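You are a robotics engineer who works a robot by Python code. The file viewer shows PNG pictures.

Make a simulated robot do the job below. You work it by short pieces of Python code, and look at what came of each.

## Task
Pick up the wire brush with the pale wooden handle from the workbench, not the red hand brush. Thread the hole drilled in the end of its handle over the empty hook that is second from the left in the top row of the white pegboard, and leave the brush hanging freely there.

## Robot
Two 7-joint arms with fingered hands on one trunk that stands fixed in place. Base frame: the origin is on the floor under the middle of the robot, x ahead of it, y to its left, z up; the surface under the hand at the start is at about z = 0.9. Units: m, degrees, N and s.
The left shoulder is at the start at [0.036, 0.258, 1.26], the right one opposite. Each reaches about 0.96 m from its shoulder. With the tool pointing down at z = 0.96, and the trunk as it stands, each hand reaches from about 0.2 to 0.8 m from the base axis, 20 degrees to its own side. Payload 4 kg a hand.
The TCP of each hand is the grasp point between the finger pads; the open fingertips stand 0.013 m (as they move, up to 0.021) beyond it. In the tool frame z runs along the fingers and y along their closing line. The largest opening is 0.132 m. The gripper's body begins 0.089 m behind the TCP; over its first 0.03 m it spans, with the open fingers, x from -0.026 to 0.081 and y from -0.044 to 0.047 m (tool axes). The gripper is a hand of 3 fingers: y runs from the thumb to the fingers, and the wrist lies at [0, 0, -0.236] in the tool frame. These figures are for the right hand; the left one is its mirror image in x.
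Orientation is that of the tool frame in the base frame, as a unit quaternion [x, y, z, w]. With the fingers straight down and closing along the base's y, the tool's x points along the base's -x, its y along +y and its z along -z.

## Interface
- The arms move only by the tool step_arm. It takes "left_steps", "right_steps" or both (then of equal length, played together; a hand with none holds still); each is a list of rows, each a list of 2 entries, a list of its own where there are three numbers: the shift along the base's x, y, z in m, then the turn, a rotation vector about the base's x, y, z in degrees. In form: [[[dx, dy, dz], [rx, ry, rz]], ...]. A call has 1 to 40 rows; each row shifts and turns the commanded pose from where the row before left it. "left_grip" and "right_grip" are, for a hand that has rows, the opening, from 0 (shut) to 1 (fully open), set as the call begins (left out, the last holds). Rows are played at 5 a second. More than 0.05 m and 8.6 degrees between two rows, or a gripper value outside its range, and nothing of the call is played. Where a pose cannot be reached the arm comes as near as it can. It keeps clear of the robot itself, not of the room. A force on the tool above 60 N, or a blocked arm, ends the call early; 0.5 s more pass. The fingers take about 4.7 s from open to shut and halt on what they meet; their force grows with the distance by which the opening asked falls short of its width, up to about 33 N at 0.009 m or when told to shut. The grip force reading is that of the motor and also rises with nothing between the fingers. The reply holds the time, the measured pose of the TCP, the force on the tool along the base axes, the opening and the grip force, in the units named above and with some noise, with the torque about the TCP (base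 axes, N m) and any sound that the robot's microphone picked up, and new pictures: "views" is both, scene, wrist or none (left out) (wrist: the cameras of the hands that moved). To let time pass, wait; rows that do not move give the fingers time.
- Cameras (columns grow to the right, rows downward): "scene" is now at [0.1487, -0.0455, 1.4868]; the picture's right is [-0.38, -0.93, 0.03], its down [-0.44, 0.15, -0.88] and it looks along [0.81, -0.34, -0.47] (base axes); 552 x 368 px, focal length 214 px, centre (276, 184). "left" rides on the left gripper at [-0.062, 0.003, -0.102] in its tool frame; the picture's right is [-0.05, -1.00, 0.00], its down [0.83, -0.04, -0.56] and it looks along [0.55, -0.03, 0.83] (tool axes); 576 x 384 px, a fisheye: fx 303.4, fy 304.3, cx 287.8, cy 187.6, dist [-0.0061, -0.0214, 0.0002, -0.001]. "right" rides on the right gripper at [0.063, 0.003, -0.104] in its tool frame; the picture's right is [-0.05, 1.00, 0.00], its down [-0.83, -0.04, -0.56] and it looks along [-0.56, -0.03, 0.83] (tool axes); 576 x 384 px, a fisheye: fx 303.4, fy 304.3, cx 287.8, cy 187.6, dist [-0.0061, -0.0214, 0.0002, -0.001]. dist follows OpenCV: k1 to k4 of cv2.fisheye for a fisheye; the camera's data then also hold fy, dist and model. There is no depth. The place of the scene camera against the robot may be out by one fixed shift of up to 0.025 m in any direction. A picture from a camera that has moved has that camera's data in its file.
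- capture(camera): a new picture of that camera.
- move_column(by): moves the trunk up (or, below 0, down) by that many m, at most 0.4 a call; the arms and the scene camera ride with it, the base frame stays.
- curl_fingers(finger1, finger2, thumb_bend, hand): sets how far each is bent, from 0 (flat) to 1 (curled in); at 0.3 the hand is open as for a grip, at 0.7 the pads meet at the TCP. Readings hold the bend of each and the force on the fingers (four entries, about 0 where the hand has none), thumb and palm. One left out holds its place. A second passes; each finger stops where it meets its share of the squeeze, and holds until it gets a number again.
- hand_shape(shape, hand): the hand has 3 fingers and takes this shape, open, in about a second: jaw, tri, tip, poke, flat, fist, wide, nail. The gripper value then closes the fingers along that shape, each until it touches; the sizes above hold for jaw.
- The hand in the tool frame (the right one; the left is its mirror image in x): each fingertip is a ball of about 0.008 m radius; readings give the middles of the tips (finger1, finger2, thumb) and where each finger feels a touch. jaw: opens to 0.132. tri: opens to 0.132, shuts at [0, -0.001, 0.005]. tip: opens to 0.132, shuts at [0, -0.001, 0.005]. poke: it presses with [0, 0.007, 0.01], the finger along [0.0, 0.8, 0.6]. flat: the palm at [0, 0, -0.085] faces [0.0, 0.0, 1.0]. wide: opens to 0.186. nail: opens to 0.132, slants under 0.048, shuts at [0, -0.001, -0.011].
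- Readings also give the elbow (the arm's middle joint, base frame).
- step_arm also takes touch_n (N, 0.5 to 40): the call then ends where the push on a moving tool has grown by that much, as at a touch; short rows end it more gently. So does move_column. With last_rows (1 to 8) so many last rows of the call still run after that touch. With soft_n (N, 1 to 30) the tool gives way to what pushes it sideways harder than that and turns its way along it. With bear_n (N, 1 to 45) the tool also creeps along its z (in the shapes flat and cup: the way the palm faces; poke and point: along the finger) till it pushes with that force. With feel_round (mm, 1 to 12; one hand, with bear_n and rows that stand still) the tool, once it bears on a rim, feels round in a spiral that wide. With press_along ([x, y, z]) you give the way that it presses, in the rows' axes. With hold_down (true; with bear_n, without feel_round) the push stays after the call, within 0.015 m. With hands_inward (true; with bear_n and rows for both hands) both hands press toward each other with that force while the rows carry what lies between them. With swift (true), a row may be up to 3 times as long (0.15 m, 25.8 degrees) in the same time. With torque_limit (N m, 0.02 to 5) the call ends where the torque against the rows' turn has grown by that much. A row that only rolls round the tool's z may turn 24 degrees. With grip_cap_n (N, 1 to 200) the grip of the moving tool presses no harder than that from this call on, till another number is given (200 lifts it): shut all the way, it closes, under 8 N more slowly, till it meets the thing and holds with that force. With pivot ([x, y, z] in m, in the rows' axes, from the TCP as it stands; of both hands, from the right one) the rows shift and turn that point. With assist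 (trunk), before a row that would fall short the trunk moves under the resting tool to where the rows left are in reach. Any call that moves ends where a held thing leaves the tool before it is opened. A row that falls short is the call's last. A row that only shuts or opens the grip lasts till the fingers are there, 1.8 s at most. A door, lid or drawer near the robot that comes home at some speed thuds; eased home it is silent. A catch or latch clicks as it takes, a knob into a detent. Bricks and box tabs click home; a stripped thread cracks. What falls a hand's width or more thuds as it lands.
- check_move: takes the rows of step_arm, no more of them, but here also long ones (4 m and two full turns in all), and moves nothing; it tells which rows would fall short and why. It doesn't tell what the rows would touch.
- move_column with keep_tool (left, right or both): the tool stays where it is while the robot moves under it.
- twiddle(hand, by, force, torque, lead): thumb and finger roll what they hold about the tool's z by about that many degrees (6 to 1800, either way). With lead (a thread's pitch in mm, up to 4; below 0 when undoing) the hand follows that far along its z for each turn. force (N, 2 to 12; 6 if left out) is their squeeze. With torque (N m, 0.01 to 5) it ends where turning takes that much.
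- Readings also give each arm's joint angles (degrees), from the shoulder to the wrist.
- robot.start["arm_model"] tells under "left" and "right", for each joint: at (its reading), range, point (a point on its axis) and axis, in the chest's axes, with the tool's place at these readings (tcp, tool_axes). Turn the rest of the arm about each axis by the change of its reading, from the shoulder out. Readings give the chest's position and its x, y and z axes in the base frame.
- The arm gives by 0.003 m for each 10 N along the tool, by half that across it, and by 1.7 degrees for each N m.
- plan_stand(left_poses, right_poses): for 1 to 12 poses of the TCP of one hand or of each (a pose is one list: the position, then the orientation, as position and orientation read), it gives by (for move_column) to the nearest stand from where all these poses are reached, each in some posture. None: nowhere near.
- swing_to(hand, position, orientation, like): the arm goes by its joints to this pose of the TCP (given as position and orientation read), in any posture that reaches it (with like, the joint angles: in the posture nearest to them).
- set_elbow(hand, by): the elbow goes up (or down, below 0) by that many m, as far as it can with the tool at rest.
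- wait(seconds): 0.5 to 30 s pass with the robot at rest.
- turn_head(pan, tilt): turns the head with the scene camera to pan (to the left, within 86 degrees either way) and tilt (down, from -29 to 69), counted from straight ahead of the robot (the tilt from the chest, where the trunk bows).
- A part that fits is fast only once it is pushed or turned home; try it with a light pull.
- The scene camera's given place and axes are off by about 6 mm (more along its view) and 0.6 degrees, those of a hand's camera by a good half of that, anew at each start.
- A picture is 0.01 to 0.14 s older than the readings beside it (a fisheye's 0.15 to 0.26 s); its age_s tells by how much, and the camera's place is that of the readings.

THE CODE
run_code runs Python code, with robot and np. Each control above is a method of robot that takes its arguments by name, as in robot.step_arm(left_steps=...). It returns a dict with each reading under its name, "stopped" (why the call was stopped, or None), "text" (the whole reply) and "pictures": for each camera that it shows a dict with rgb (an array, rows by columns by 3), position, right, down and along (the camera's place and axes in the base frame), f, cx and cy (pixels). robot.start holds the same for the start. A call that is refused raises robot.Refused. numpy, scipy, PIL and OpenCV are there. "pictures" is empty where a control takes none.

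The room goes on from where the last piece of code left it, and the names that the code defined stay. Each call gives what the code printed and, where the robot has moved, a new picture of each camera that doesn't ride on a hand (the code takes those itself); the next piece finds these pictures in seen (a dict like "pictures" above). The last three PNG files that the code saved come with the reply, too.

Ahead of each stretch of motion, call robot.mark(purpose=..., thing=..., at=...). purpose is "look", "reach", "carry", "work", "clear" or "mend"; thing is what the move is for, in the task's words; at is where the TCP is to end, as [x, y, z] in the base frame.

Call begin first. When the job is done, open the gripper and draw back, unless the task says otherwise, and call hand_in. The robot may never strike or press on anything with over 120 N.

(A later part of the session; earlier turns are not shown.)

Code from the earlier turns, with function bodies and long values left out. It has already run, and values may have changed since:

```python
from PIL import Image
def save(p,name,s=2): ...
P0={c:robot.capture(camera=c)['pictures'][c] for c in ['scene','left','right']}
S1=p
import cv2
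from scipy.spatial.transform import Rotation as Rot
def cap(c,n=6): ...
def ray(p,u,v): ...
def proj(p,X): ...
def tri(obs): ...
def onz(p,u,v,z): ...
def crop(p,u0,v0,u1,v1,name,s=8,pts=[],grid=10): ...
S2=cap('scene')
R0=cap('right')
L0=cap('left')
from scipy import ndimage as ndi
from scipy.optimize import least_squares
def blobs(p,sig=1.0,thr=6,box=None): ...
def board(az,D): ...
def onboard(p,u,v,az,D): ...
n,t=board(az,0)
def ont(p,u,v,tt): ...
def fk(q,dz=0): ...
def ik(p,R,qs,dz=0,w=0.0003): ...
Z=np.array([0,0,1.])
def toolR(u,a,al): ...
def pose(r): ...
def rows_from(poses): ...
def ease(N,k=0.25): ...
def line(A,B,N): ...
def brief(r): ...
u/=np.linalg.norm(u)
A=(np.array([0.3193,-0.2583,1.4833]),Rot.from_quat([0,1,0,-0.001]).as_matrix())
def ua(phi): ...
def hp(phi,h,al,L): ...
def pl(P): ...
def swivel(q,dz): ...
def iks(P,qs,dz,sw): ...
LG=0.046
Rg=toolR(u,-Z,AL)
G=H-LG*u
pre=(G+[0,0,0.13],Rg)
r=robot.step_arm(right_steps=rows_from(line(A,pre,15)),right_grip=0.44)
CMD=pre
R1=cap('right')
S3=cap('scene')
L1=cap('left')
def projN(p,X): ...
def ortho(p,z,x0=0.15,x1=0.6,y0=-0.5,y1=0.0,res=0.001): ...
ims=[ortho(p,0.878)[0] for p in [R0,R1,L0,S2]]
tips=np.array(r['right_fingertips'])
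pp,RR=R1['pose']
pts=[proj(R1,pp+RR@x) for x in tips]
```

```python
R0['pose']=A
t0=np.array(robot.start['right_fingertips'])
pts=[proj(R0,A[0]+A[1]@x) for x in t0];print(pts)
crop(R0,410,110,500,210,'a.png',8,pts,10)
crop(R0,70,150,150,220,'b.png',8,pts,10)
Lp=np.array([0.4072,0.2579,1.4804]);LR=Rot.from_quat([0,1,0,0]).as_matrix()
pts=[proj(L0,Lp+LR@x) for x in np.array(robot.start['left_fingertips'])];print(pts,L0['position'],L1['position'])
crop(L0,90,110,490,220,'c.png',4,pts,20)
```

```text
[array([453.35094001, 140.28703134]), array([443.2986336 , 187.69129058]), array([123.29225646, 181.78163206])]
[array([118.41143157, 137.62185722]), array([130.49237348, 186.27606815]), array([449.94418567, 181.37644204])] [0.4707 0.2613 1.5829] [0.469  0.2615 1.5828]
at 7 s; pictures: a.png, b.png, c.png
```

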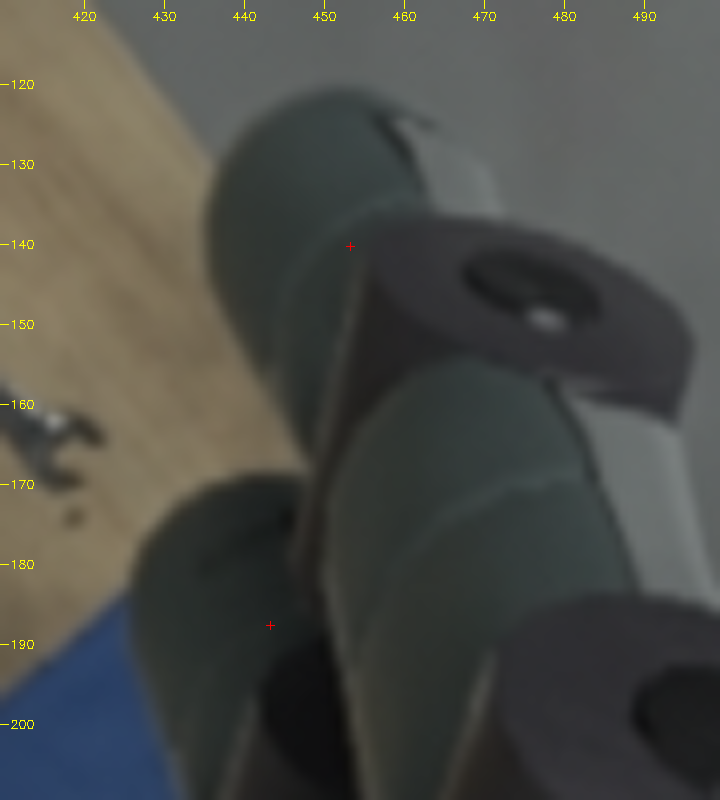

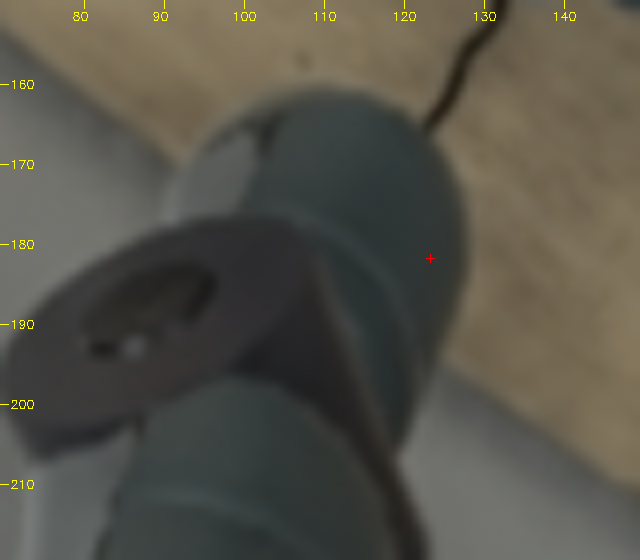

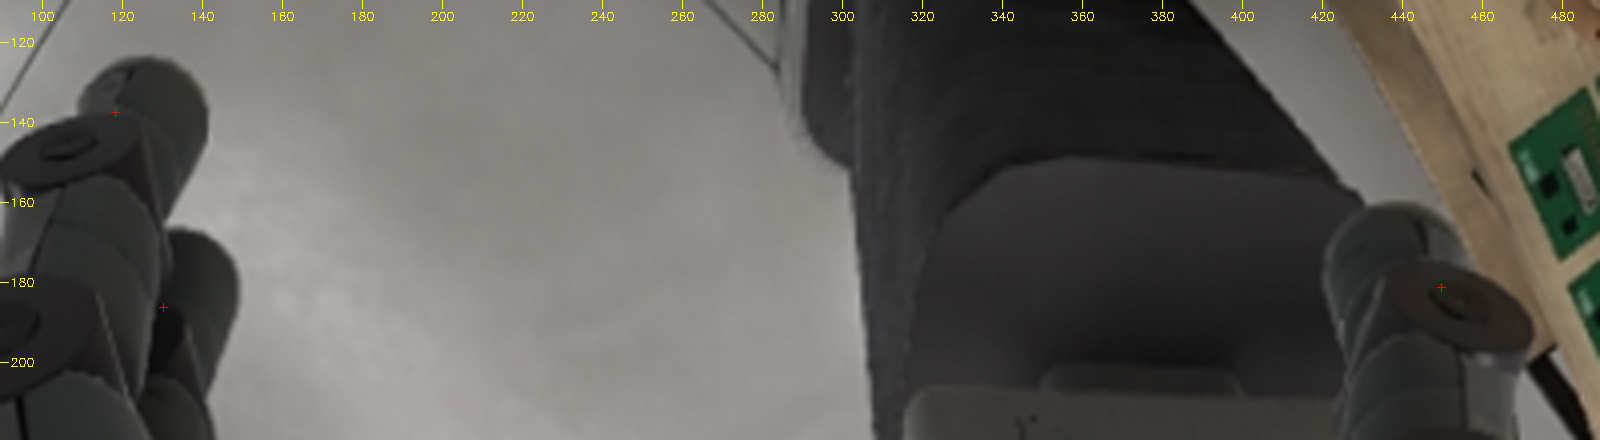

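```python
views={'R0':R0,'R1':R1,'L0':L0,'S2':S2}
EXT=dict(x0=0.05,x1=0.9,y0=-0.6,y1=0.2)
O={k:ortho(p,0.878,**EXT) for k,p in views.items()}
def bp(im):
    g=np.log(im.astype(np.float32).mean(2)+5); return cv2.GaussianBlur(g,(0,0),2.0)
Ob={k:bp(v[0]) for k,v in O.items()}
def w2o(x,y): return (EXT['y1']-y)*1000,(EXT['x1']-x)*1000
def o2w(c,r_): return np.array([EXT['x1']-r_/1000,EXT['y1']-c/1000,0.878])
# seeds from the earlier ortho picture (1.4 px/mm), reference view
seeds={'k1':('R1',844-700,332,9,'R0 L0 S2'),'k2':('R1',1054-700,349,11,'R0 L0'),'k3':('R1',813-700,77,11,'R0 L0 S2'),
'p1':('R1',1270-700,409,12,'R0 L0 S2'),'p2':('R1',1180-700,499,9,'R0 L0 S2'),'p3':('R1',1088-700,593,9,'L0 S2'),
'p4':('L0',683,1192-630,12,'S2')}
def match(ref,c,r_,h,k,sr=20):
    c=int(round(c));r_=int(round(r_))
    T=Ob[ref][r_-h:r_+h+1,c-h:c+h+1]; I=Ob[k][r_-h-sr:r_+h+sr+1,c-h-sr:c+h+sr+1]
    M=cv2.matchTemplate(I,T,cv2.TM_CCOEFF_NORMED); i,j=np.unravel_index(M[1:-1,1:-1].argmax(),M[1:-1,1:-1].shape);i+=1;j+=1
    dj=(M[i,j-1]-M[i,j+1])/2/(M[i,j-1]-2*M[i,j]+M[i,j+1]); di=(M[i-1,j]-M[i+1,j])/2/(M[i-1,j]-2*M[i,j]+M[i+1,j])
    return (c,r_),(c+j+dj-sr,r_+i+di-sr),M[i,j]
OBS={}
for nm,(ref,a,b_,h,oth) in seeds.items():
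    c,r_=w2o(0.6-b_/1400,0-a/1400); OBS[nm]={}
    for k in oth.split():
        q1,q2,s=match(ref,c,r_,h,k); print(nm,k,np.round(np.subtract(q2,q1),1),round(float(s),2))
        OBS[nm][ref]=proj(views[ref],o2w(*q1))
        if s>0.75: OBS[nm][k]=proj(views[k],o2w(*q2))
OBS['hole']={'R0':(266.2,25.2),'R1':(277.5,113.4),'L0':(489.7,117.9),'S2':(287.3,178.4)}
def corr(p,e):
    # e: shift (cam axes, m), turn (cam axes, rad)
    M=np.array([p['right'],p['down'],p['along']]).T
    q=dict(p); q['position']=p['position']+M@e[:3]; M2=M@Rot.from_rotvec(e[3:]).as_matrix()
    q['right'],q['down'],q['along']=M2.T; return q
def mount(p,P):
    q=dict(p); q['position']=P[1].T@(p['position']-P[0])
    for k in['right','down','along']: q[k]=P[1].T@p[k]
    return q
MR=mount(R1,R1['pose']);print(MR['position'],mount(R0,A)['position'],MR['along'],MR['right'])
MR['position']=np.array([0.063,0.003,-0.104])
ML=mount(L0,(Lp,LR)); ML['position']=np.array([-0.062,0.003,-0.102])
FT=[('R',[0.012,0.074,0.005],(452.6,138.8)),('R',[-0.012,0.074,0.005],(442,185.8)),('R',[0,-0.075,0.0037],(109.3,180.3)),
('R',[0.012,0.0371,0.005],(370,138.7)),('R',[-0.012,0.0372,0.005],(365.3,189.3)),('R',[0,-0.0386,0.0039],(181,175)),
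('L',[-0.012,0.074,0.005],(125,141)),('L',[0.012,0.074,0.005],(133.8,183)),('L',[0,-0.075,0.0037],(438.5,178.7))]
names=list(OBS)
def ba_res(x):
    E={'R':x[:6],'L':x[6:12],'S':x[12:18]}; zb=x[18]; X=x[19:].reshape(-1,3); res=[]
    C={k:corr(p,E[k[0]]) for k,p in views.items()}
    for i,nm in enumerate(names):
        for k,q in OBS[nm].items(): res+=list((proj(C[k],X[i])-q)/0.6)
        if nm[0]=='k': res.append((X[i,2]-zb)/0.0002)
        if nm[0]=='p': res.append((X[i,2]-zb-0.0012)/0.0005)
    for c,T,q in FT: res+=list((proj(corr(MR if c=='R' else ML,E[c]),T)-q)/1.8)
    for c,sp,sa in[('R',0.004,0.35),('L',0.004,0.35),('S',0.012,0.6)]:
        res+=list(E[c][:3]/sp)+list(np.degrees(E[c][3:])/sa)
    return np.array(res)
x0=np.r_[np.zeros(18),0.878,np.concatenate([tri([(views[k],*q) for k,q in OBS[nm].items()])[0] for nm in names])]
s=least_squares(ba_res,x0,x_scale=0.001); sd=np.sqrt(np.diag(np.linalg.inv(s.jac.T@s.jac)))
np.set_printoptions(suppress=True,precision=4,linewidth=150)
for i in range(3): print(s.x[6*i:6*i+3]*1000,np.degrees(s.x[6*i+3:6*i+6]),sd[6*i:6*i+3]*1000)
print(s.x[18],sd[18],s.x[-3:],sd[-3:],s.cost); print(s.fun.round(1))
EB=s.x.copy()
```

```text
k1 R0 [16.7 14.2] 0.98
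k1 L0 [14.5 23.6] 0.77
k1 S2 [5.  6.9] 0.71
k2 R0 [ 7.1 14.1] 0.81
k2 L0 [ 2.9 20.8] 0.85
k3 R0 [-10.1  -3.5] 0.73
k3 L0 [12.6 10.3] 0.55
k3 S2 [-15.5   7.5] 0.77
p1 R0 [-5.5 12.4] 0.99
p1 L0 [-12.6  18.6] 0.99
p1 S2 [-6.2 26.3] 0.86
p2 R0 [0.9 6.5] 0.98
p2 L0 [-4.8 11.1] 0.98
p2 S2 [-1.4 18.4] 0.98
p3 L0 [2.3 5.1] 0.99
p3 S2 [ 3.1 14.8] 0.99
p4 S2 [9.3 8. ] 0.99
[ 0.06390907  0.00256744 -0.10414974] [ 0.06320567  0.0049     -0.10277379] [-0.55364065 -0.02868988  0.83231171] [-5.29220638e-02  9.98610257e-01 -7.54952093e-04]
[ 4.7793 -1.4363  5.9563] [-0.3442  0.3222 -0.0366] [0.56   0.3931 0.7805]
[ 0.8719  0.9204 -9.1927] [0.2333 0.2681 0.0315] [0.8199 0.7482 1.0624]
[-20.0626  -8.0129  54.487 ] [ 0.916   1.2888 -0.0194] [4.6182 5.0449 3.521 ]
0.8987699474132651 0.001916875047698378 [ 0.2924 -0.2926  0.9368] [0.0005 0.0006 0.003 ] 49.022166680220074
[ 0.1 -0.6  1.  -0.1  0.4 -1.   0.1 -0.1 -0.2  0.6  0.1 -0.1  0.1  0.  -0.3  2.1  2.7 -0.3 -0.3  1.3 -0.1 -0.7  0.2  0.7  0.1 -2.1 -3.2 -0.3 -0.4
 -0.1  0.4 -0.4  0.2  0.6 -0.2  0.3 -0.  -1.4 -0.1 -0.   0.6  0.3  3.4  0.8 -1.  -0.5  0.6 -0.5  0.1 -0.3 -0.5  0.1 -0.3 -0.  -0.2 -1.5 -0.4 -0.1
 -0.4 -0.4  0.3  0.7  0.1 -0.2 -0.2 -0.3  0.5  0.4  0.3 -0.4 -0.4  0.1  0.7  0.2 -0.1  1.2 -0.4  1.5 -1.   0.9 -0.1  0.2  0.2 -2.3  0.7  0.8  0.1
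 -1.7 -0.7  4.5  1.5  2.1 -0. ]
at 7 s; pictures: none, as the robot has not moved
```

```python
def seed2px(k,a,b_): return proj(views[k],[0.6-b_/1400,-a/1400,0.878])
def refine(p,q,sig):
    g=p['rgb'].astype(float).mean(2); L=ndi.gaussian_laplace(g,sig)
    u_,v_=int(round(q[0])),int(round(q[1])); w=2
    sub=L[v_-w:v_+w+1,u_-w:u_+w+1]; i,j=np.unravel_index(sub.argmax(),sub.shape); v_+=i-w;u_+=j-w
    du=(L[v_,u_-1]-L[v_,u_+1])/2/(L[v_,u_-1]-2*L[v_,u_]+L[v_,u_+1]); dv=(L[v_-1,u_]-L[v_+1,u_])/2/(L[v_-1,u_]-2*L[v_,u_]+L[v_+1,u_])
    return np.array([u_+du,v_+dv])
K={'k1':{'R0':(167,352),'R1':(144,332),'L0':(166,363),'S2':(161,369)},'k2':{'R0':(362,369),'R1':(354,349),'L0':(356,379)},'k3':{'R0':(140,117),'R1':(113,77),'L0':(139,132),'S2':(132,133)}}
for nm,dd in K.items():
    OBS[nm]={}
    for k,q in dd.items():
        a=seed2px(k,*q); OBS[nm][k]=refine(views[k],a,3 if k=='R1' else 1.3); print(nm,k,a,OBS[nm][k])
def run_ba():
    global names,EB
    names=list(OBS)
    x0=np.r_[np.zeros(18),0.885,np.concatenate([tri([(views[k],*q) for k,q in OBS[nm].items()])[0] for nm in names])]
    s=least_squares(ba_res,x0,x_scale=0.001); sd=np.sqrt(np.diag(np.linalg.inv(s.jac.T@s.jac)))
    for i in range(3): print(s.x[6*i:6*i+3]*1000,np.degrees(s.x[6*i+3:6*i+6]),sd[6*i:6*i+3]*1000)
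    print('bench',s.x[18],sd[18],s.cost)
    for i,nm in enumerate(names): print(nm,s.x[19+3*i:22+3*i],sd[19+3*i:22+3*i])
    print(s.fun.round(1)); EB=s.x.copy()
run_ba()
```

```text
k1 R0 [348.3186  47.6208] [348.2479  47.3156]
k1 R1 [310.5573 316.6259] [310.6014 316.8812]
k1 L0 [435.2189  81.2629] [435.0035  81.0504]
k1 S2 [221.7577 209.3199] [221.3782 209.64  ]
k2 R0 [287.6233  43.6413] [287.6952  43.7724]
k2 R1 [251.9822 187.5711] [252.3215 188.1841]
k2 L0 [475.2449  94.0515] [475.2944  93.9067]
k3 R0 [354.8329 114.2006] [355.0087 114.1629]
k3 R1 [188.8279 373.7905] [189.2751 373.5577]
k3 L0 [438.9729  17.7272] [438.8453  17.6352]
k3 S2 [182.3191 172.9536] [182.1213 173.0263]
[ 4.765  -1.2683  6.4715] [-0.3037  0.3619 -0.0481] [0.5396 0.3852 0.7727]
[ 0.5356  0.6628 -9.1986] [0.1076 0.3841 0.0346] [0.8115 0.7156 1.0589]
[-10.1271 -13.5579  13.4707] [ 0.4957 -0.3897  0.0516] [4.7101 5.1773 2.9607]
bench 0.9009190955187234 0.0015883248571392202 12.322550546695584
k1 [ 0.3507 -0.1161  0.9009] [0.0009 0.0009 0.0016]
k2 [ 0.3399 -0.2505  0.9009] [0.0006 0.0006 0.0016]
k3 [ 0.5128 -0.0967  0.9009] [0.0013 0.0011 0.0016]
p1 [ 0.3015 -0.3879  0.9021] [0.0006 0.0008 0.0017]
p2 [ 0.245  -0.3317  0.9021] [0.0006 0.0007 0.0017]
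p3 [ 0.1842 -0.2731  0.9022] [0.0009 0.0006 0.0017]
p4 [ 0.2127 -0.4796  0.9021] [0.0017 0.0024 0.0017]
hole [ 0.2925 -0.2918  0.9413] [0.0005 0.0006 0.0029]
[ 0.4  0.4  0.1 -0.   0.3  0.2  0.2 -0.1 -0.  -0.2 -0.1  0.   0.1  0.2  0.1 -0.  -0.   0.3  0.3 -0.1  0.1 -0.2  0.1 -0.1  0.   0.6 -0.2 -0.5  0.4
  0.3 -0.3 -1.2 -0.8 -0.  -0.3 -0.2  0.5 -0.2 -0.2  0.2  0.1  0.3  0.  -0.1 -0.1 -0.5  0.2 -0.2  0.1  0.1 -0.  -0.2  0.1  0.1  0.  -0.2 -0.2 -0.1
  0.3  0.3  0.   0.7  0.4  0.1 -0.6 -0.2  0.3  0.2 -0.1 -0.1 -0.4 -0.2  0.4  0.   0.2 -0.4 -0.4  0.   0.6  0.2 -0.2  1.2 -0.3  1.6 -0.9  1.  -0.1
  0.1  0.2 -2.3  0.3  1.1  0.1 -0.8 -1.1  1.1  0.8 -0.6  0.1]
at 7 s; pictures: none, as the robot has not moved
```

```python
ER,EL,ES=EB[:6],EB[6:12],EB[12:18]
C={k:corr(p,{'R':ER,'L':EL,'S':ES}[k[0]]) for k,p in views.items()}
H=EB[-3:].copy(); wv=np.cross(-Z,u)
def strip(p,z,s0=0.025,s1=-0.27,w=0.03,res=0.0002):
    ss=np.arange(s1,s0,res); ws=np.arange(-w,w,res)
    X=np.array([H[0],H[1],z])+ss[None,:,None]*u+ws[:,None,None]*wv
    uv=projN(p,X).astype(np.float32); im=cv2.remap(p['rgb'],uv[...,0],uv[...,1],cv2.INTER_CUBIC)
    im=np.clip((im.astype(float)-50)*2,0,255).astype(np.uint8)
    for k in [-0.02,-0.01,0,0.01,0.02]: im[int(round((k+w)/res)),::8]=(255,0,0) if k==0 else (0,0,255)
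    for k in np.arange(-0.25,0.01,0.05): im[::8,int(round((k-s1)/res))]=(0,0,255)
    return im
Image.fromarray(np.vstack([strip(C[k],0.933) for k in ['R1','R0','L0','S2']])).save('a.png')
for k in C:
    d=C[k]['position']-H; print(k,d@u,d@wv,d[2])
for nm,ob in {'near top corner':[('R0',284.7,65.2),('L0',493,86.8)],'other':[('R0',309.3,87),('L0',483,65),('R1',167,297)]}.items():
    X,e=tri([(C[k],a,b_) for k,a,b_ in ob]); print(nm,X,e,(X-H)@u,(X-H)@wv)
```

```text
R0 -0.02516816174153462 0.04831257652958071 0.6387825246208299
R1 -0.0185509742133974 0.009547026762906238 0.2093868712281406
L0 -0.5786913181050509 0.06383931272344869 0.6495869146554485
S2 -0.13512989658306698 0.25649947338698964 0.4801263500945159
near top corner [ 0.3795 -0.2589  0.9581] [np.float64(0.0016), np.float64(0.0016)] -0.06606429479010735 -0.06540737551256014
other [ 0.428  -0.2108  0.9592] [np.float64(0.0017), np.float64(0.0001), np.float64(0.0017)] -0.13000481265004768 -0.08948604043906552
at 7 s; pictures: a.png
```

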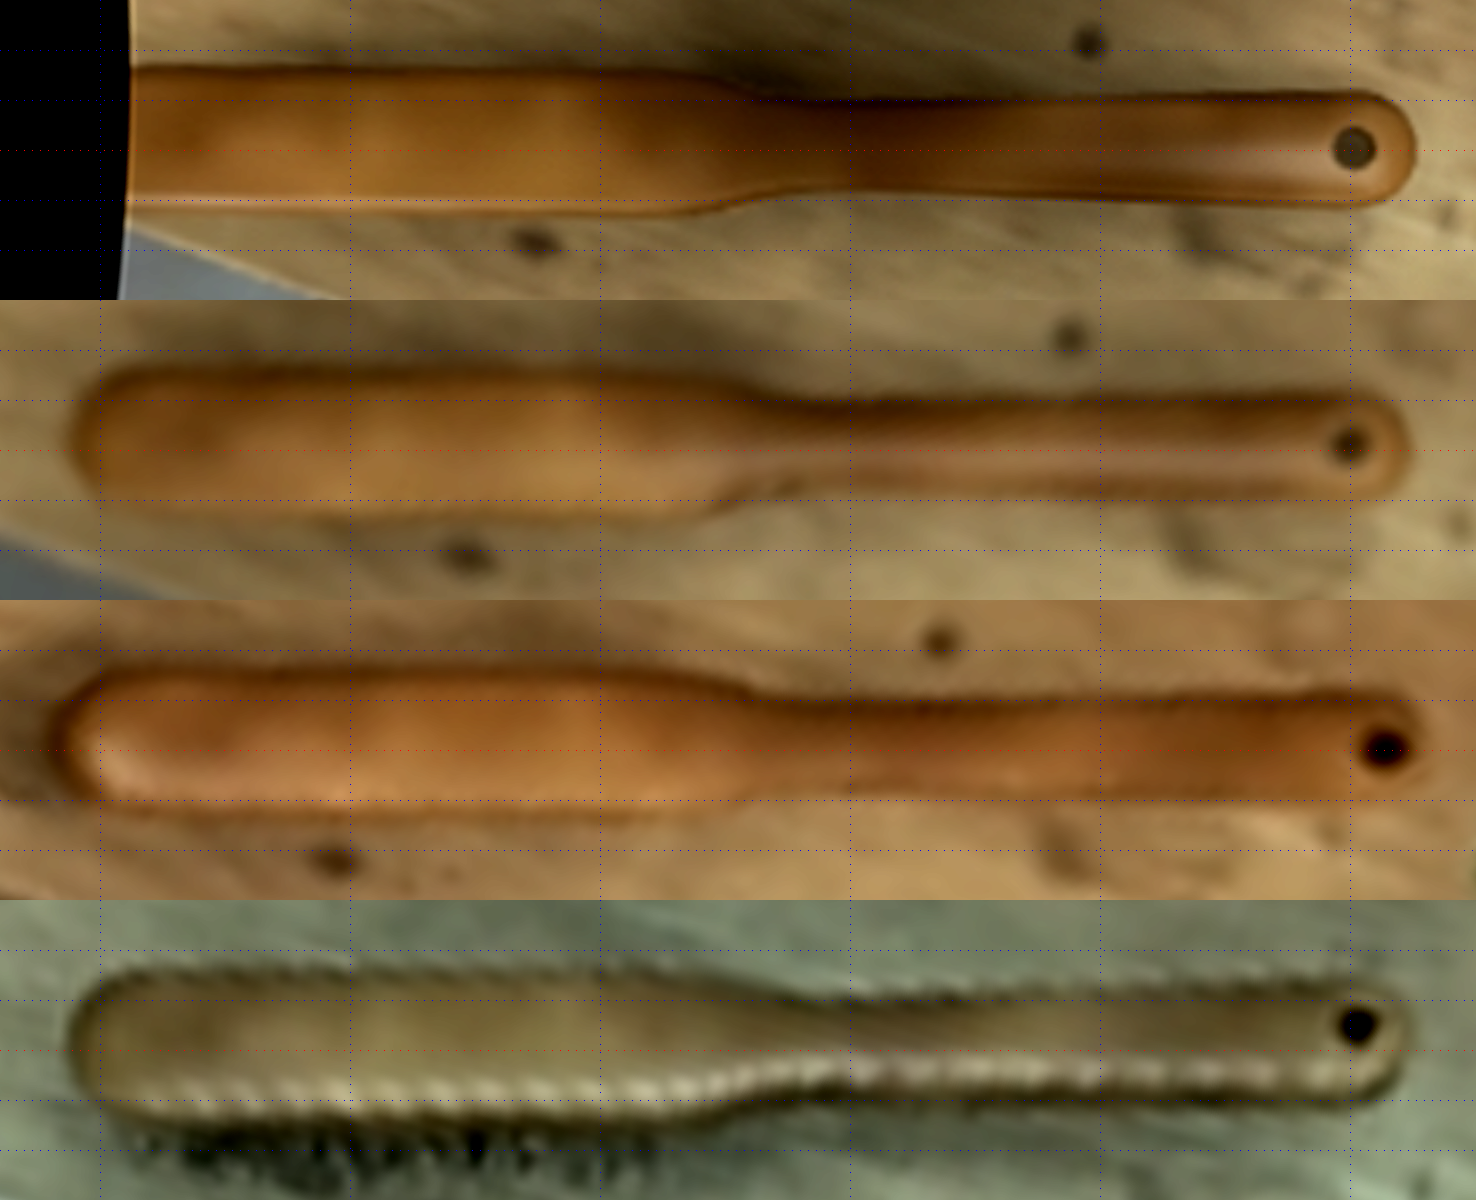

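```python
MRc=corr(MR,ER);print(MRc['position'])
def onx(p,a,b_,x):
    o,d=ray(p,a,b_);return o+d*(x-o[0])/d[0]
for q in [(146,185),(124,194),(74,245),(52,254)]: print(q,onx(MRc,*q,0.011))
Rup=toolR(-n,Z,0)
for zz in [2.15,2.2,2.25,2.28,2.3,2.32,2.34,2.36]:
    print(zz,robot.plan_stand(right_poses=[pl((np.array([0.2,-0.4,zz]),Rup))])['text'])
Rf=toolR(Z,np.array([1.,0,0]),0)
for zz in [1.26,1.36,1.43,1.6]:
    print(zz,[(xx,robot.plan_stand(right_poses=[pl((np.array([xx,-0.26,zz]),Rf))])['text']) for xx in [0.92,0.94,0.96,0.98,1.0]])
```

```text
[ 0.0602  0.0076 -0.0979]
(146, 185) [ 0.011  -0.0417 -0.0196]
(124, 194) [ 0.011  -0.0485 -0.0244]
(74, 245) [ 0.011  -0.0553 -0.0492]
(52, 254) [ 0.011  -0.0624 -0.0536]
2.15 by: 0.1
2.2 by: 0.1
2.25 by: 0.1
2.28 by: None
2.3 by: None
2.32 by: None
2.34 by: None
2.36 by: None
1.26 [(0.92, 'by: -0.2'), (0.94, 'by: -0.2'), (0.96, 'by: -0.2'), (0.98, 'by: -0.2'), (1.0, 'by: -0.2')]
1.36 [(0.92, 'by: -0.1'), (0.94, 'by: -0.1'), (0.96, 'by: -0.1'), (0.98, 'by: None'), (1.0, 'by: None')]
1.43 [(0.92, 'by: 0.0'), (0.94, 'by: 0.0'), (0.96, 'by: None'), (0.98, 'by: None'), (1.0, 'by: None')]
1.6 [(0.92, 'by: None'), (0.94, 'by: None'), (0.96, 'by: None'), (0.98, 'by: None'), (1.0, 'by: None')]
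at 7 s; pictures: scene
```

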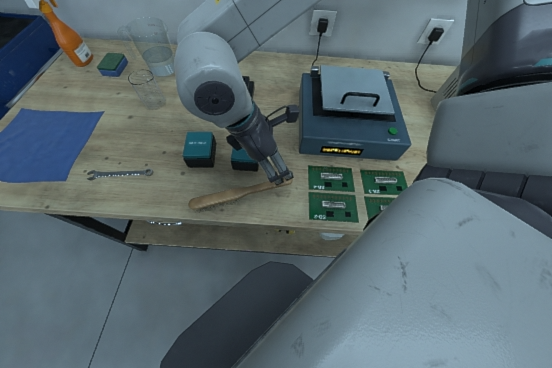

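```python
robot.mark(purpose="look",thing="empty hook, second from the left in the top row",at=pre[0].round(4).tolist())
r=robot.turn_head(pan=-44,tilt=3)
S4=cap('scene',12)
crop(S4,215,90,470,290,'a.png',5,grid=20)
crop(S4,235,110,310,150,'b.png',18,grid=5)
```

```text
at 9 s; pictures: scene, a.png, b.png
```

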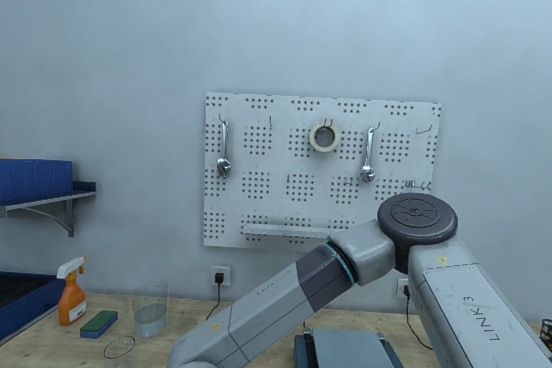

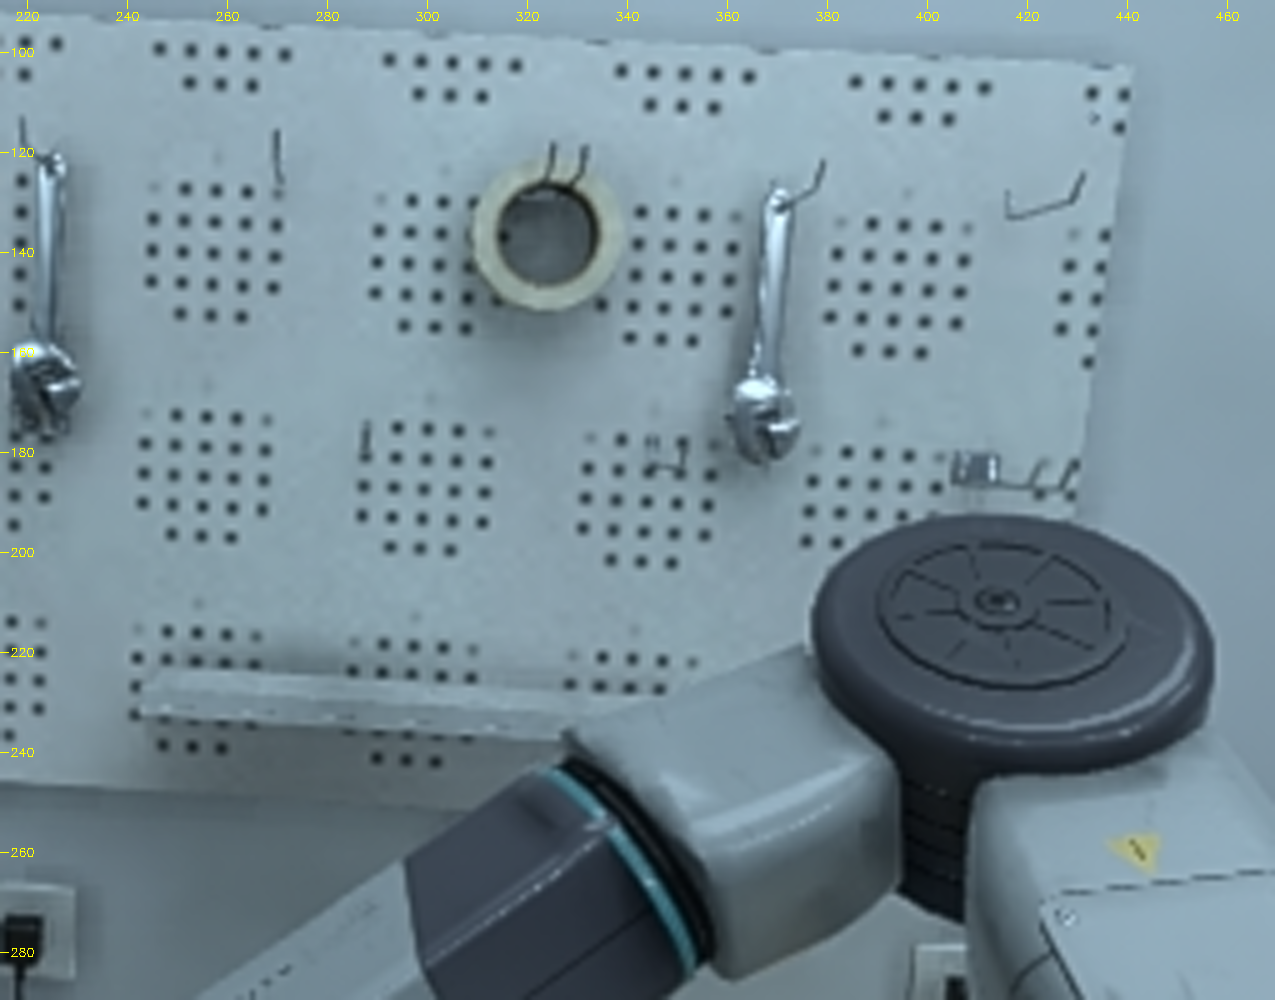

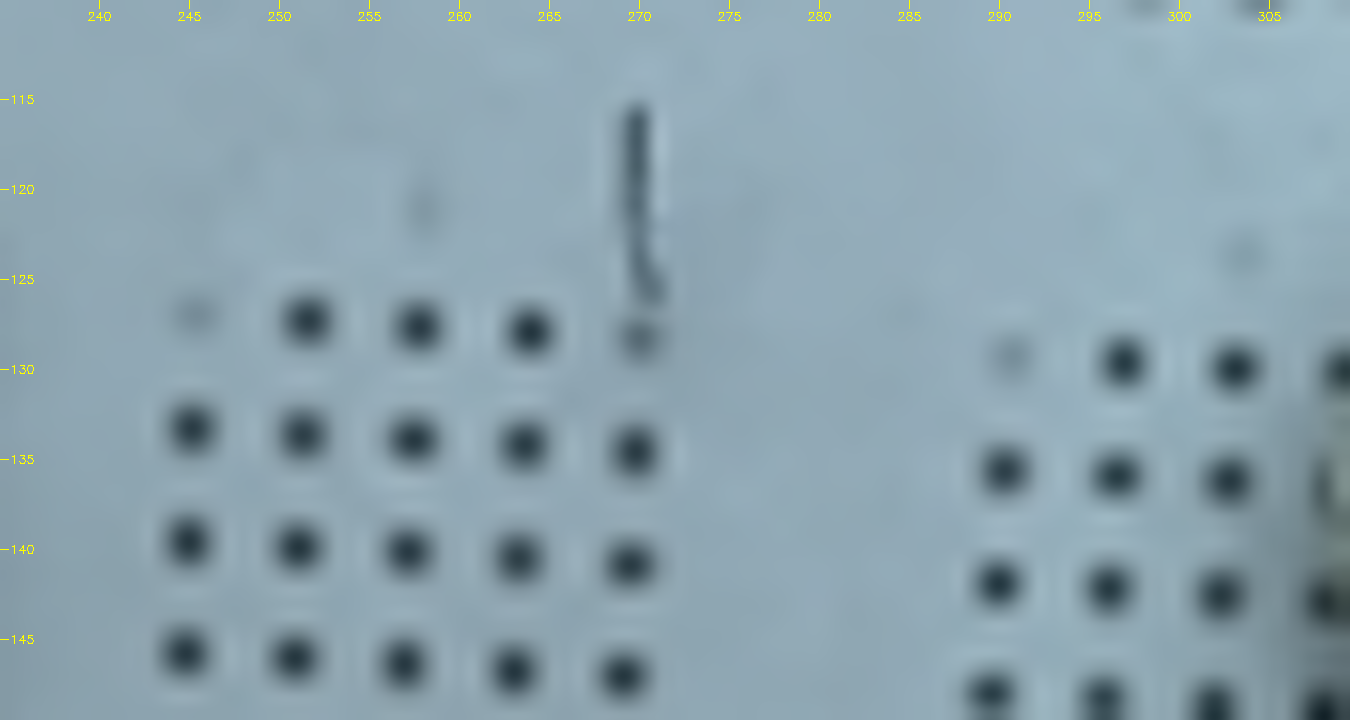

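```python
M2=np.array([S2['right'],S2['down'],S2['along']]).T; shw=M2@ES[:3];print(shw)
def corrS(p,mode):
    if mode==0: return corr(p,ES)
    q=corr(p,np.r_[0,0,0,ES[3:]]); q['position']=q['position']+shw; return q
b4=blobs(S4,1.0,6,(205,92,440,240))
b4=b4[(b4[:,0]<320)|(b4[:,1]<190)]
for mode in [0,1]:
    c4=corrS(S4,mode)
    X,e=tri([(corrS(S1,mode),210.3,272.2),(C['R0'],214.5,323.2),(corrS(P0['scene'],mode),296.7,153)]);print('corner',X,e,X@n)
    best=[]
    for a_ in np.radians(np.arange(-48,-43,0.2)):
        Q=np.array([onboard(c4,*q,a_,1.03) for q in b4])
        for pit in np.arange(0.024,0.027,0.00002):
            best.append((abs(np.exp(2j*np.pi*Q[:,0]/pit).mean())+abs(np.exp(2j*np.pi*Q[:,1]/pit).mean()),np.degrees(a_),pit))
    best.sort(reverse=True);az=np.radians(best[0][1]);n,t=board(az,0)
    D=c4['position']@n+(1.03-c4['position']@n)*0.0254/best[0][2];print(best[0],'D',D)
    print('hook2 base',onboard(c4,270.8,125.8,az,D),'tip',onboard(c4,269.8,115.5,az,D-0.1))
    tt=onboard(c4,415.8,127.7,az,D)[0]
    for q in [(416.3,133),(428.6,129.8),(431.2,124.2)]: print(q,ont(c4,*q,tt))
crop(S4,408,115,443,140,'a.png',24,grid=5)
crop(S4,360,115,395,140,'b.png',24,grid=5)
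```

```text
[ 0.0202 -0.005  -0.0059]
corner [ 0.9491 -0.4657  1.1873] [np.float64(0.007), np.float64(0.0112), np.float64(0.0073)] 0.995872709567062
(np.float64(1.6676488783412484), np.float64(-45.599999999999966), np.float64(0.025679999999999932)) D 1.0205744812784943
hook2 base [-0.1017  1.6856] tip [-0.1002  1.7036]
(416.3, 133) [0.0072 1.6846]
(428.6, 129.8) [0.0763 1.6861]
(431.2, 124.2) [0.0863 1.7035]
corner [ 0.9617 -0.4745  1.1715] [np.float64(0.0004), np.float64(0.0032), np.float64(0.0028)] 1.0118667193040531
(np.float64(1.667627719992896), np.float64(-45.599999999999966), np.float64(0.025579999999999936)) D 1.0239390774834942
hook2 base [-0.1015  1.6684] tip [-0.1     1.6864]
(416.3, 133) [0.0072 1.6673]
(428.6, 129.8) [0.0763 1.6689]
(431.2, 124.2) [0.0863 1.6863]
at 9 s; pictures: a.png, b.png
```

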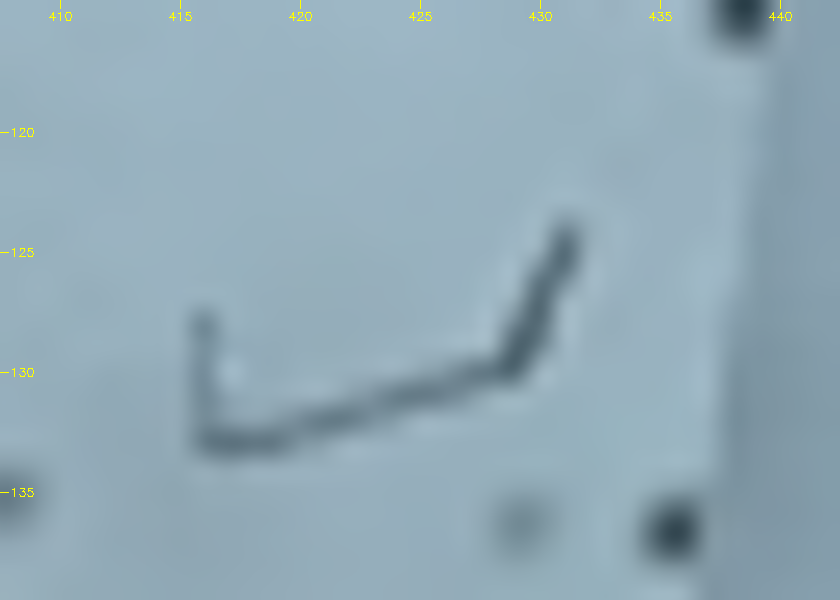

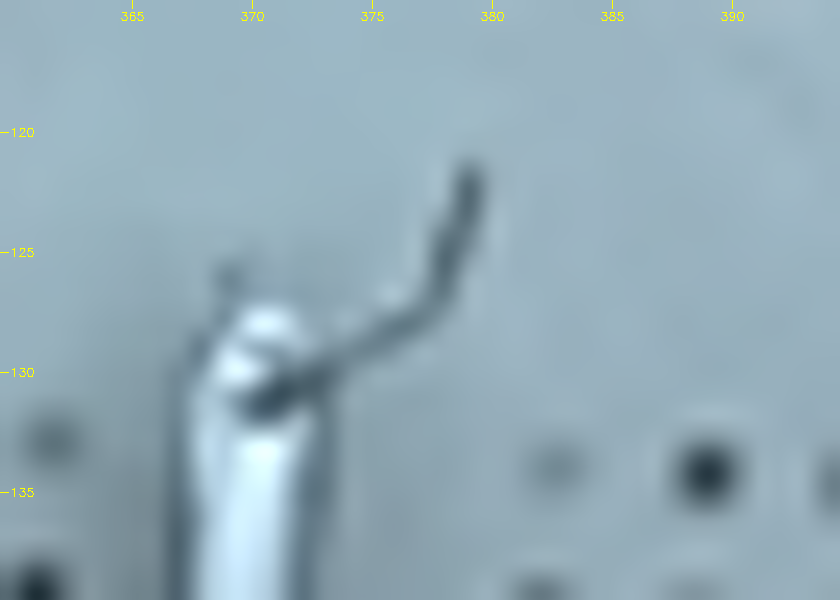

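```python
AL=26
Rg=toolR(u,-Z,AL)
Hc=np.array([H[0],H[1],0.9345])
G=Hc-LG*u-0.0045*Rg[:,2]
robot.mark(purpose="reach",thing="wire brush with the pale wooden handle",at=G.round(4).tolist())
def go(ps,**kw):
    global CMD,r
    r=robot.step_arm(right_steps=rows_from(ps),**kw); brief(r); CMD=ps[-1]
    P=pose(r); print('err mm',((P[0]-CMD[0])*1000).round(1),'deg',np.degrees(Rot.from_matrix(P[1]@CMD[1].T).as_rotvec()).round(2))
    return r
go(line(CMD,(G,Rg),7),right_grip=0.33)
R2=cap('right'); R2['pose']=pose(r)
save(R2,'right.png',2)
C['R2']=corr(R2,ER)
Image.fromarray(np.vstack([strip(C[k],0.9345) for k in ['R1','R2']])).save('a.png')
crop(R2,220,0,320,100,'b.png',9)
```

```text
stopped None {'clock': 10.6, 'right_position': [0.3112, -0.2479, 0.94], 'right_orientation': [-0.527, 0.82, -0.123, -0.188], 'right_wrist_force': [1.1, 0.3, 0.3], 'right_wrist_torque': [0.0, -0.04, -0.04], 'right_grip_width': 0.0442, 'right_grasp_force': 0.1, 'right_shape': 'jaw', 'right_bend': [0.57, 0.57, 0.56], 'right_finger forces': [0.1, 0.0, 0.0, 0.1, 0.0, 0.1], 'right_fingertips': [[0.0118, 0.0297, 0.0047], [-0.0119, 0.0303, 0.0051], [0.0, -0.0297, 0.004]], 'right_joint angles': [-55.2, 143.5, 38.8, 122.3, -80.9, 77.0, 95.8], 'right_elbow': [0.2947, -0.4453, 1.3821], 'chest position': [-0.0009, -0.0004, 1.2633]}
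err mm [-1.3  0.2  1.5] deg [-0.05 -0.2   0.09]
at 11 s; pictures: scene, right.png, a.png, b.png
```

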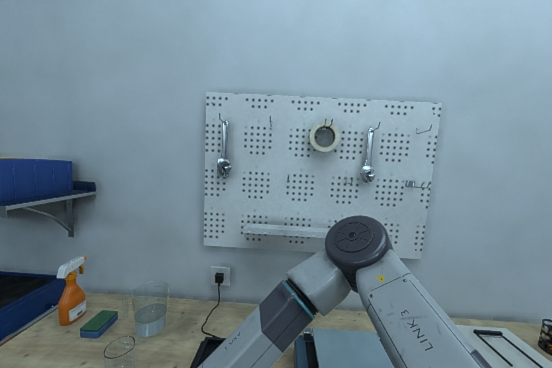

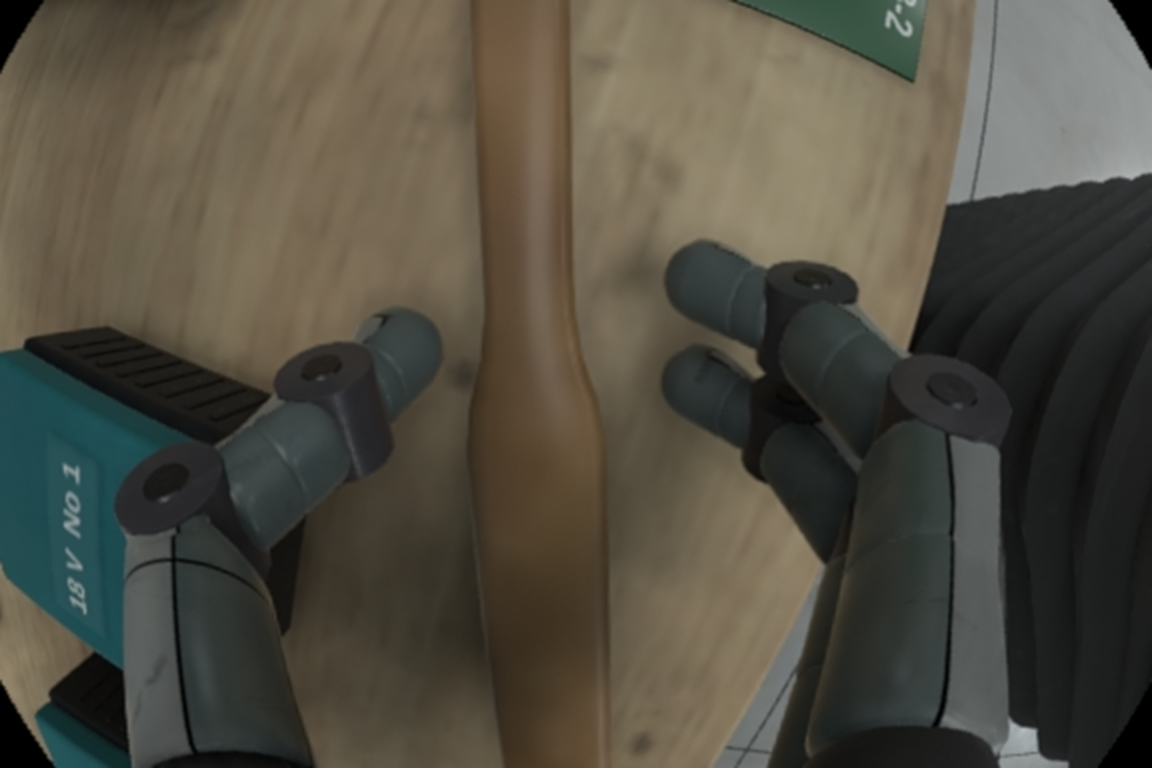

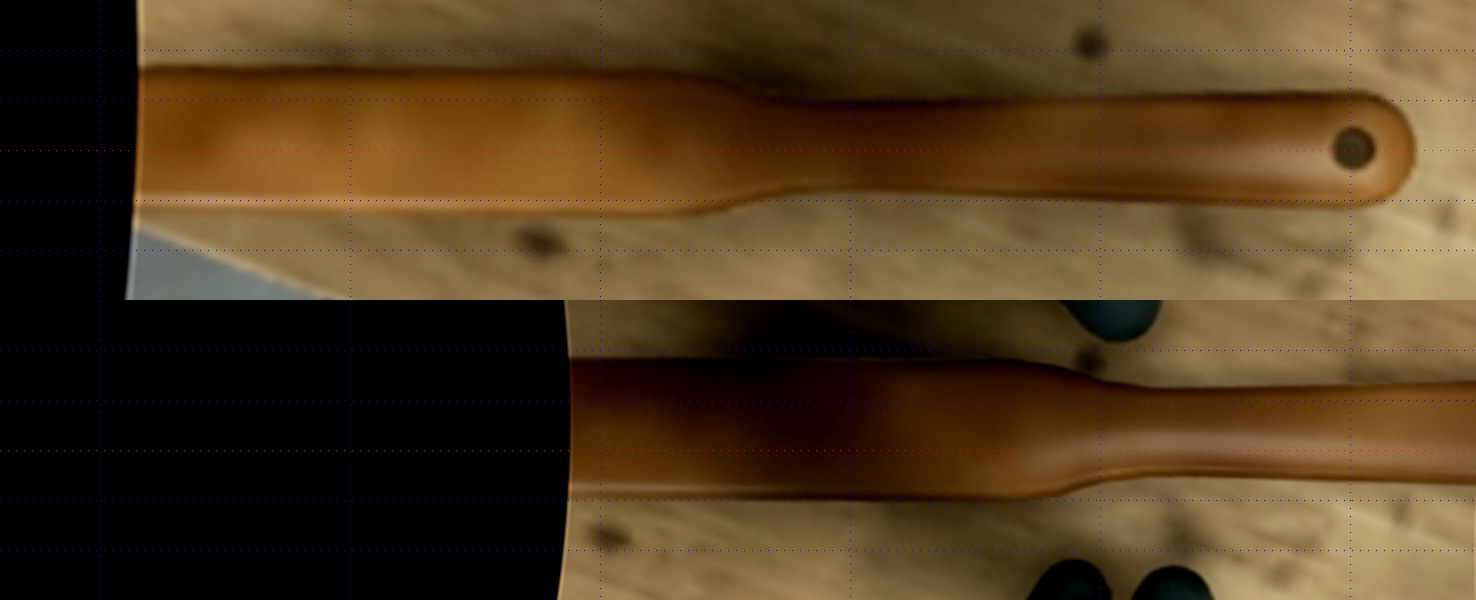

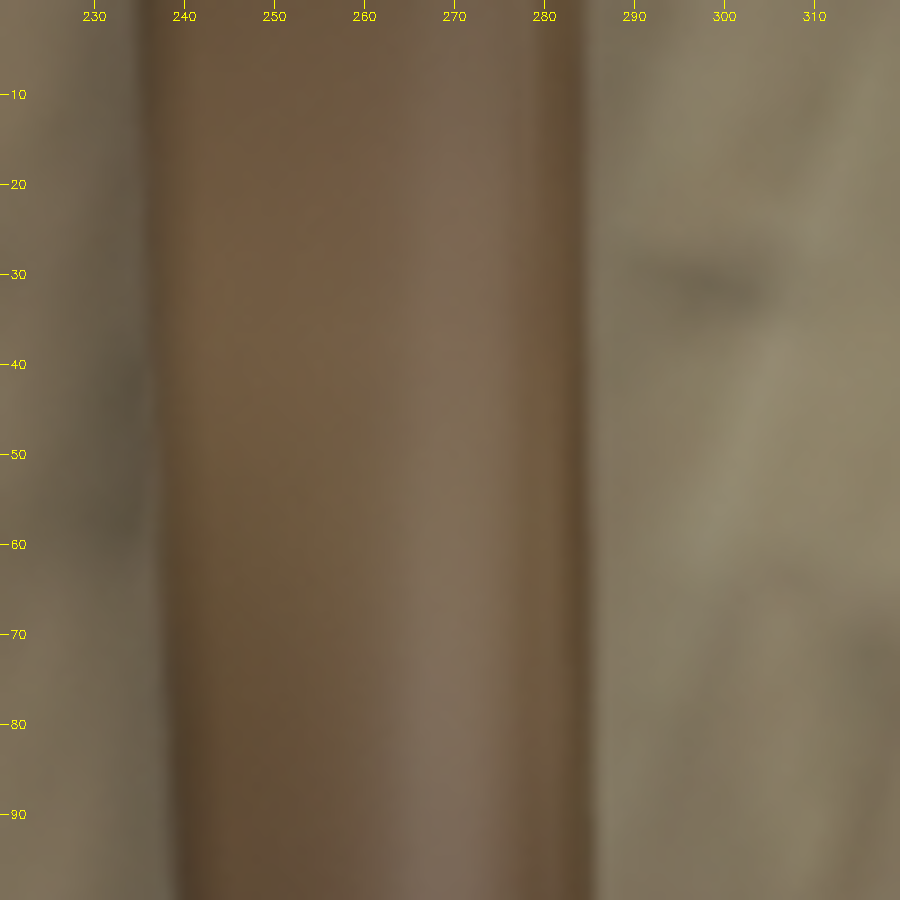

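```python
print(r['text'][-600:])
L2=cap('left'); R2b=cap('right')
crop(L2,400,0,576,180,'a.png',6)
save(R2b,'right.png',2)
print(np.abs(R2b['rgb'].astype(int)-R2['rgb']).mean())
```

```text
th: 0.0442
right_grasp_force: 0.1
right_shape: jaw
right_bend: [0.57, 0.57, 0.56]
right_finger forces: [0.1, 0.0, 0.0, 0.1, 0.0, 0.1]
right_fingertips: [[0.0118, 0.0297, 0.0047], [-0.0119, 0.0303, 0.0051], [0.0, -0.0297, 0.004]]
right_joint angles: [-55.2, 143.5, 38.8, 122.3, -80.9, 77.0, 95.8]
right_elbow: [0.2947, -0.4453, 1.3821]
right joints allow a turn about the tool's z of: [70.0, -260.0]
trunk travel left (down, up): [-0.289, 0.172]
chest position: [-0.0009, -0.0004, 1.2633]
chest axes: [[0.9967, 0.0, -0.0806], [0.0, 1.0, -0.0002], [0.0806, 0.0002, 0.9967]]
head pan, tilt: [-44.1, 2.9]
1.4677342544367284
at 11 s; pictures: a.png, right.png
```

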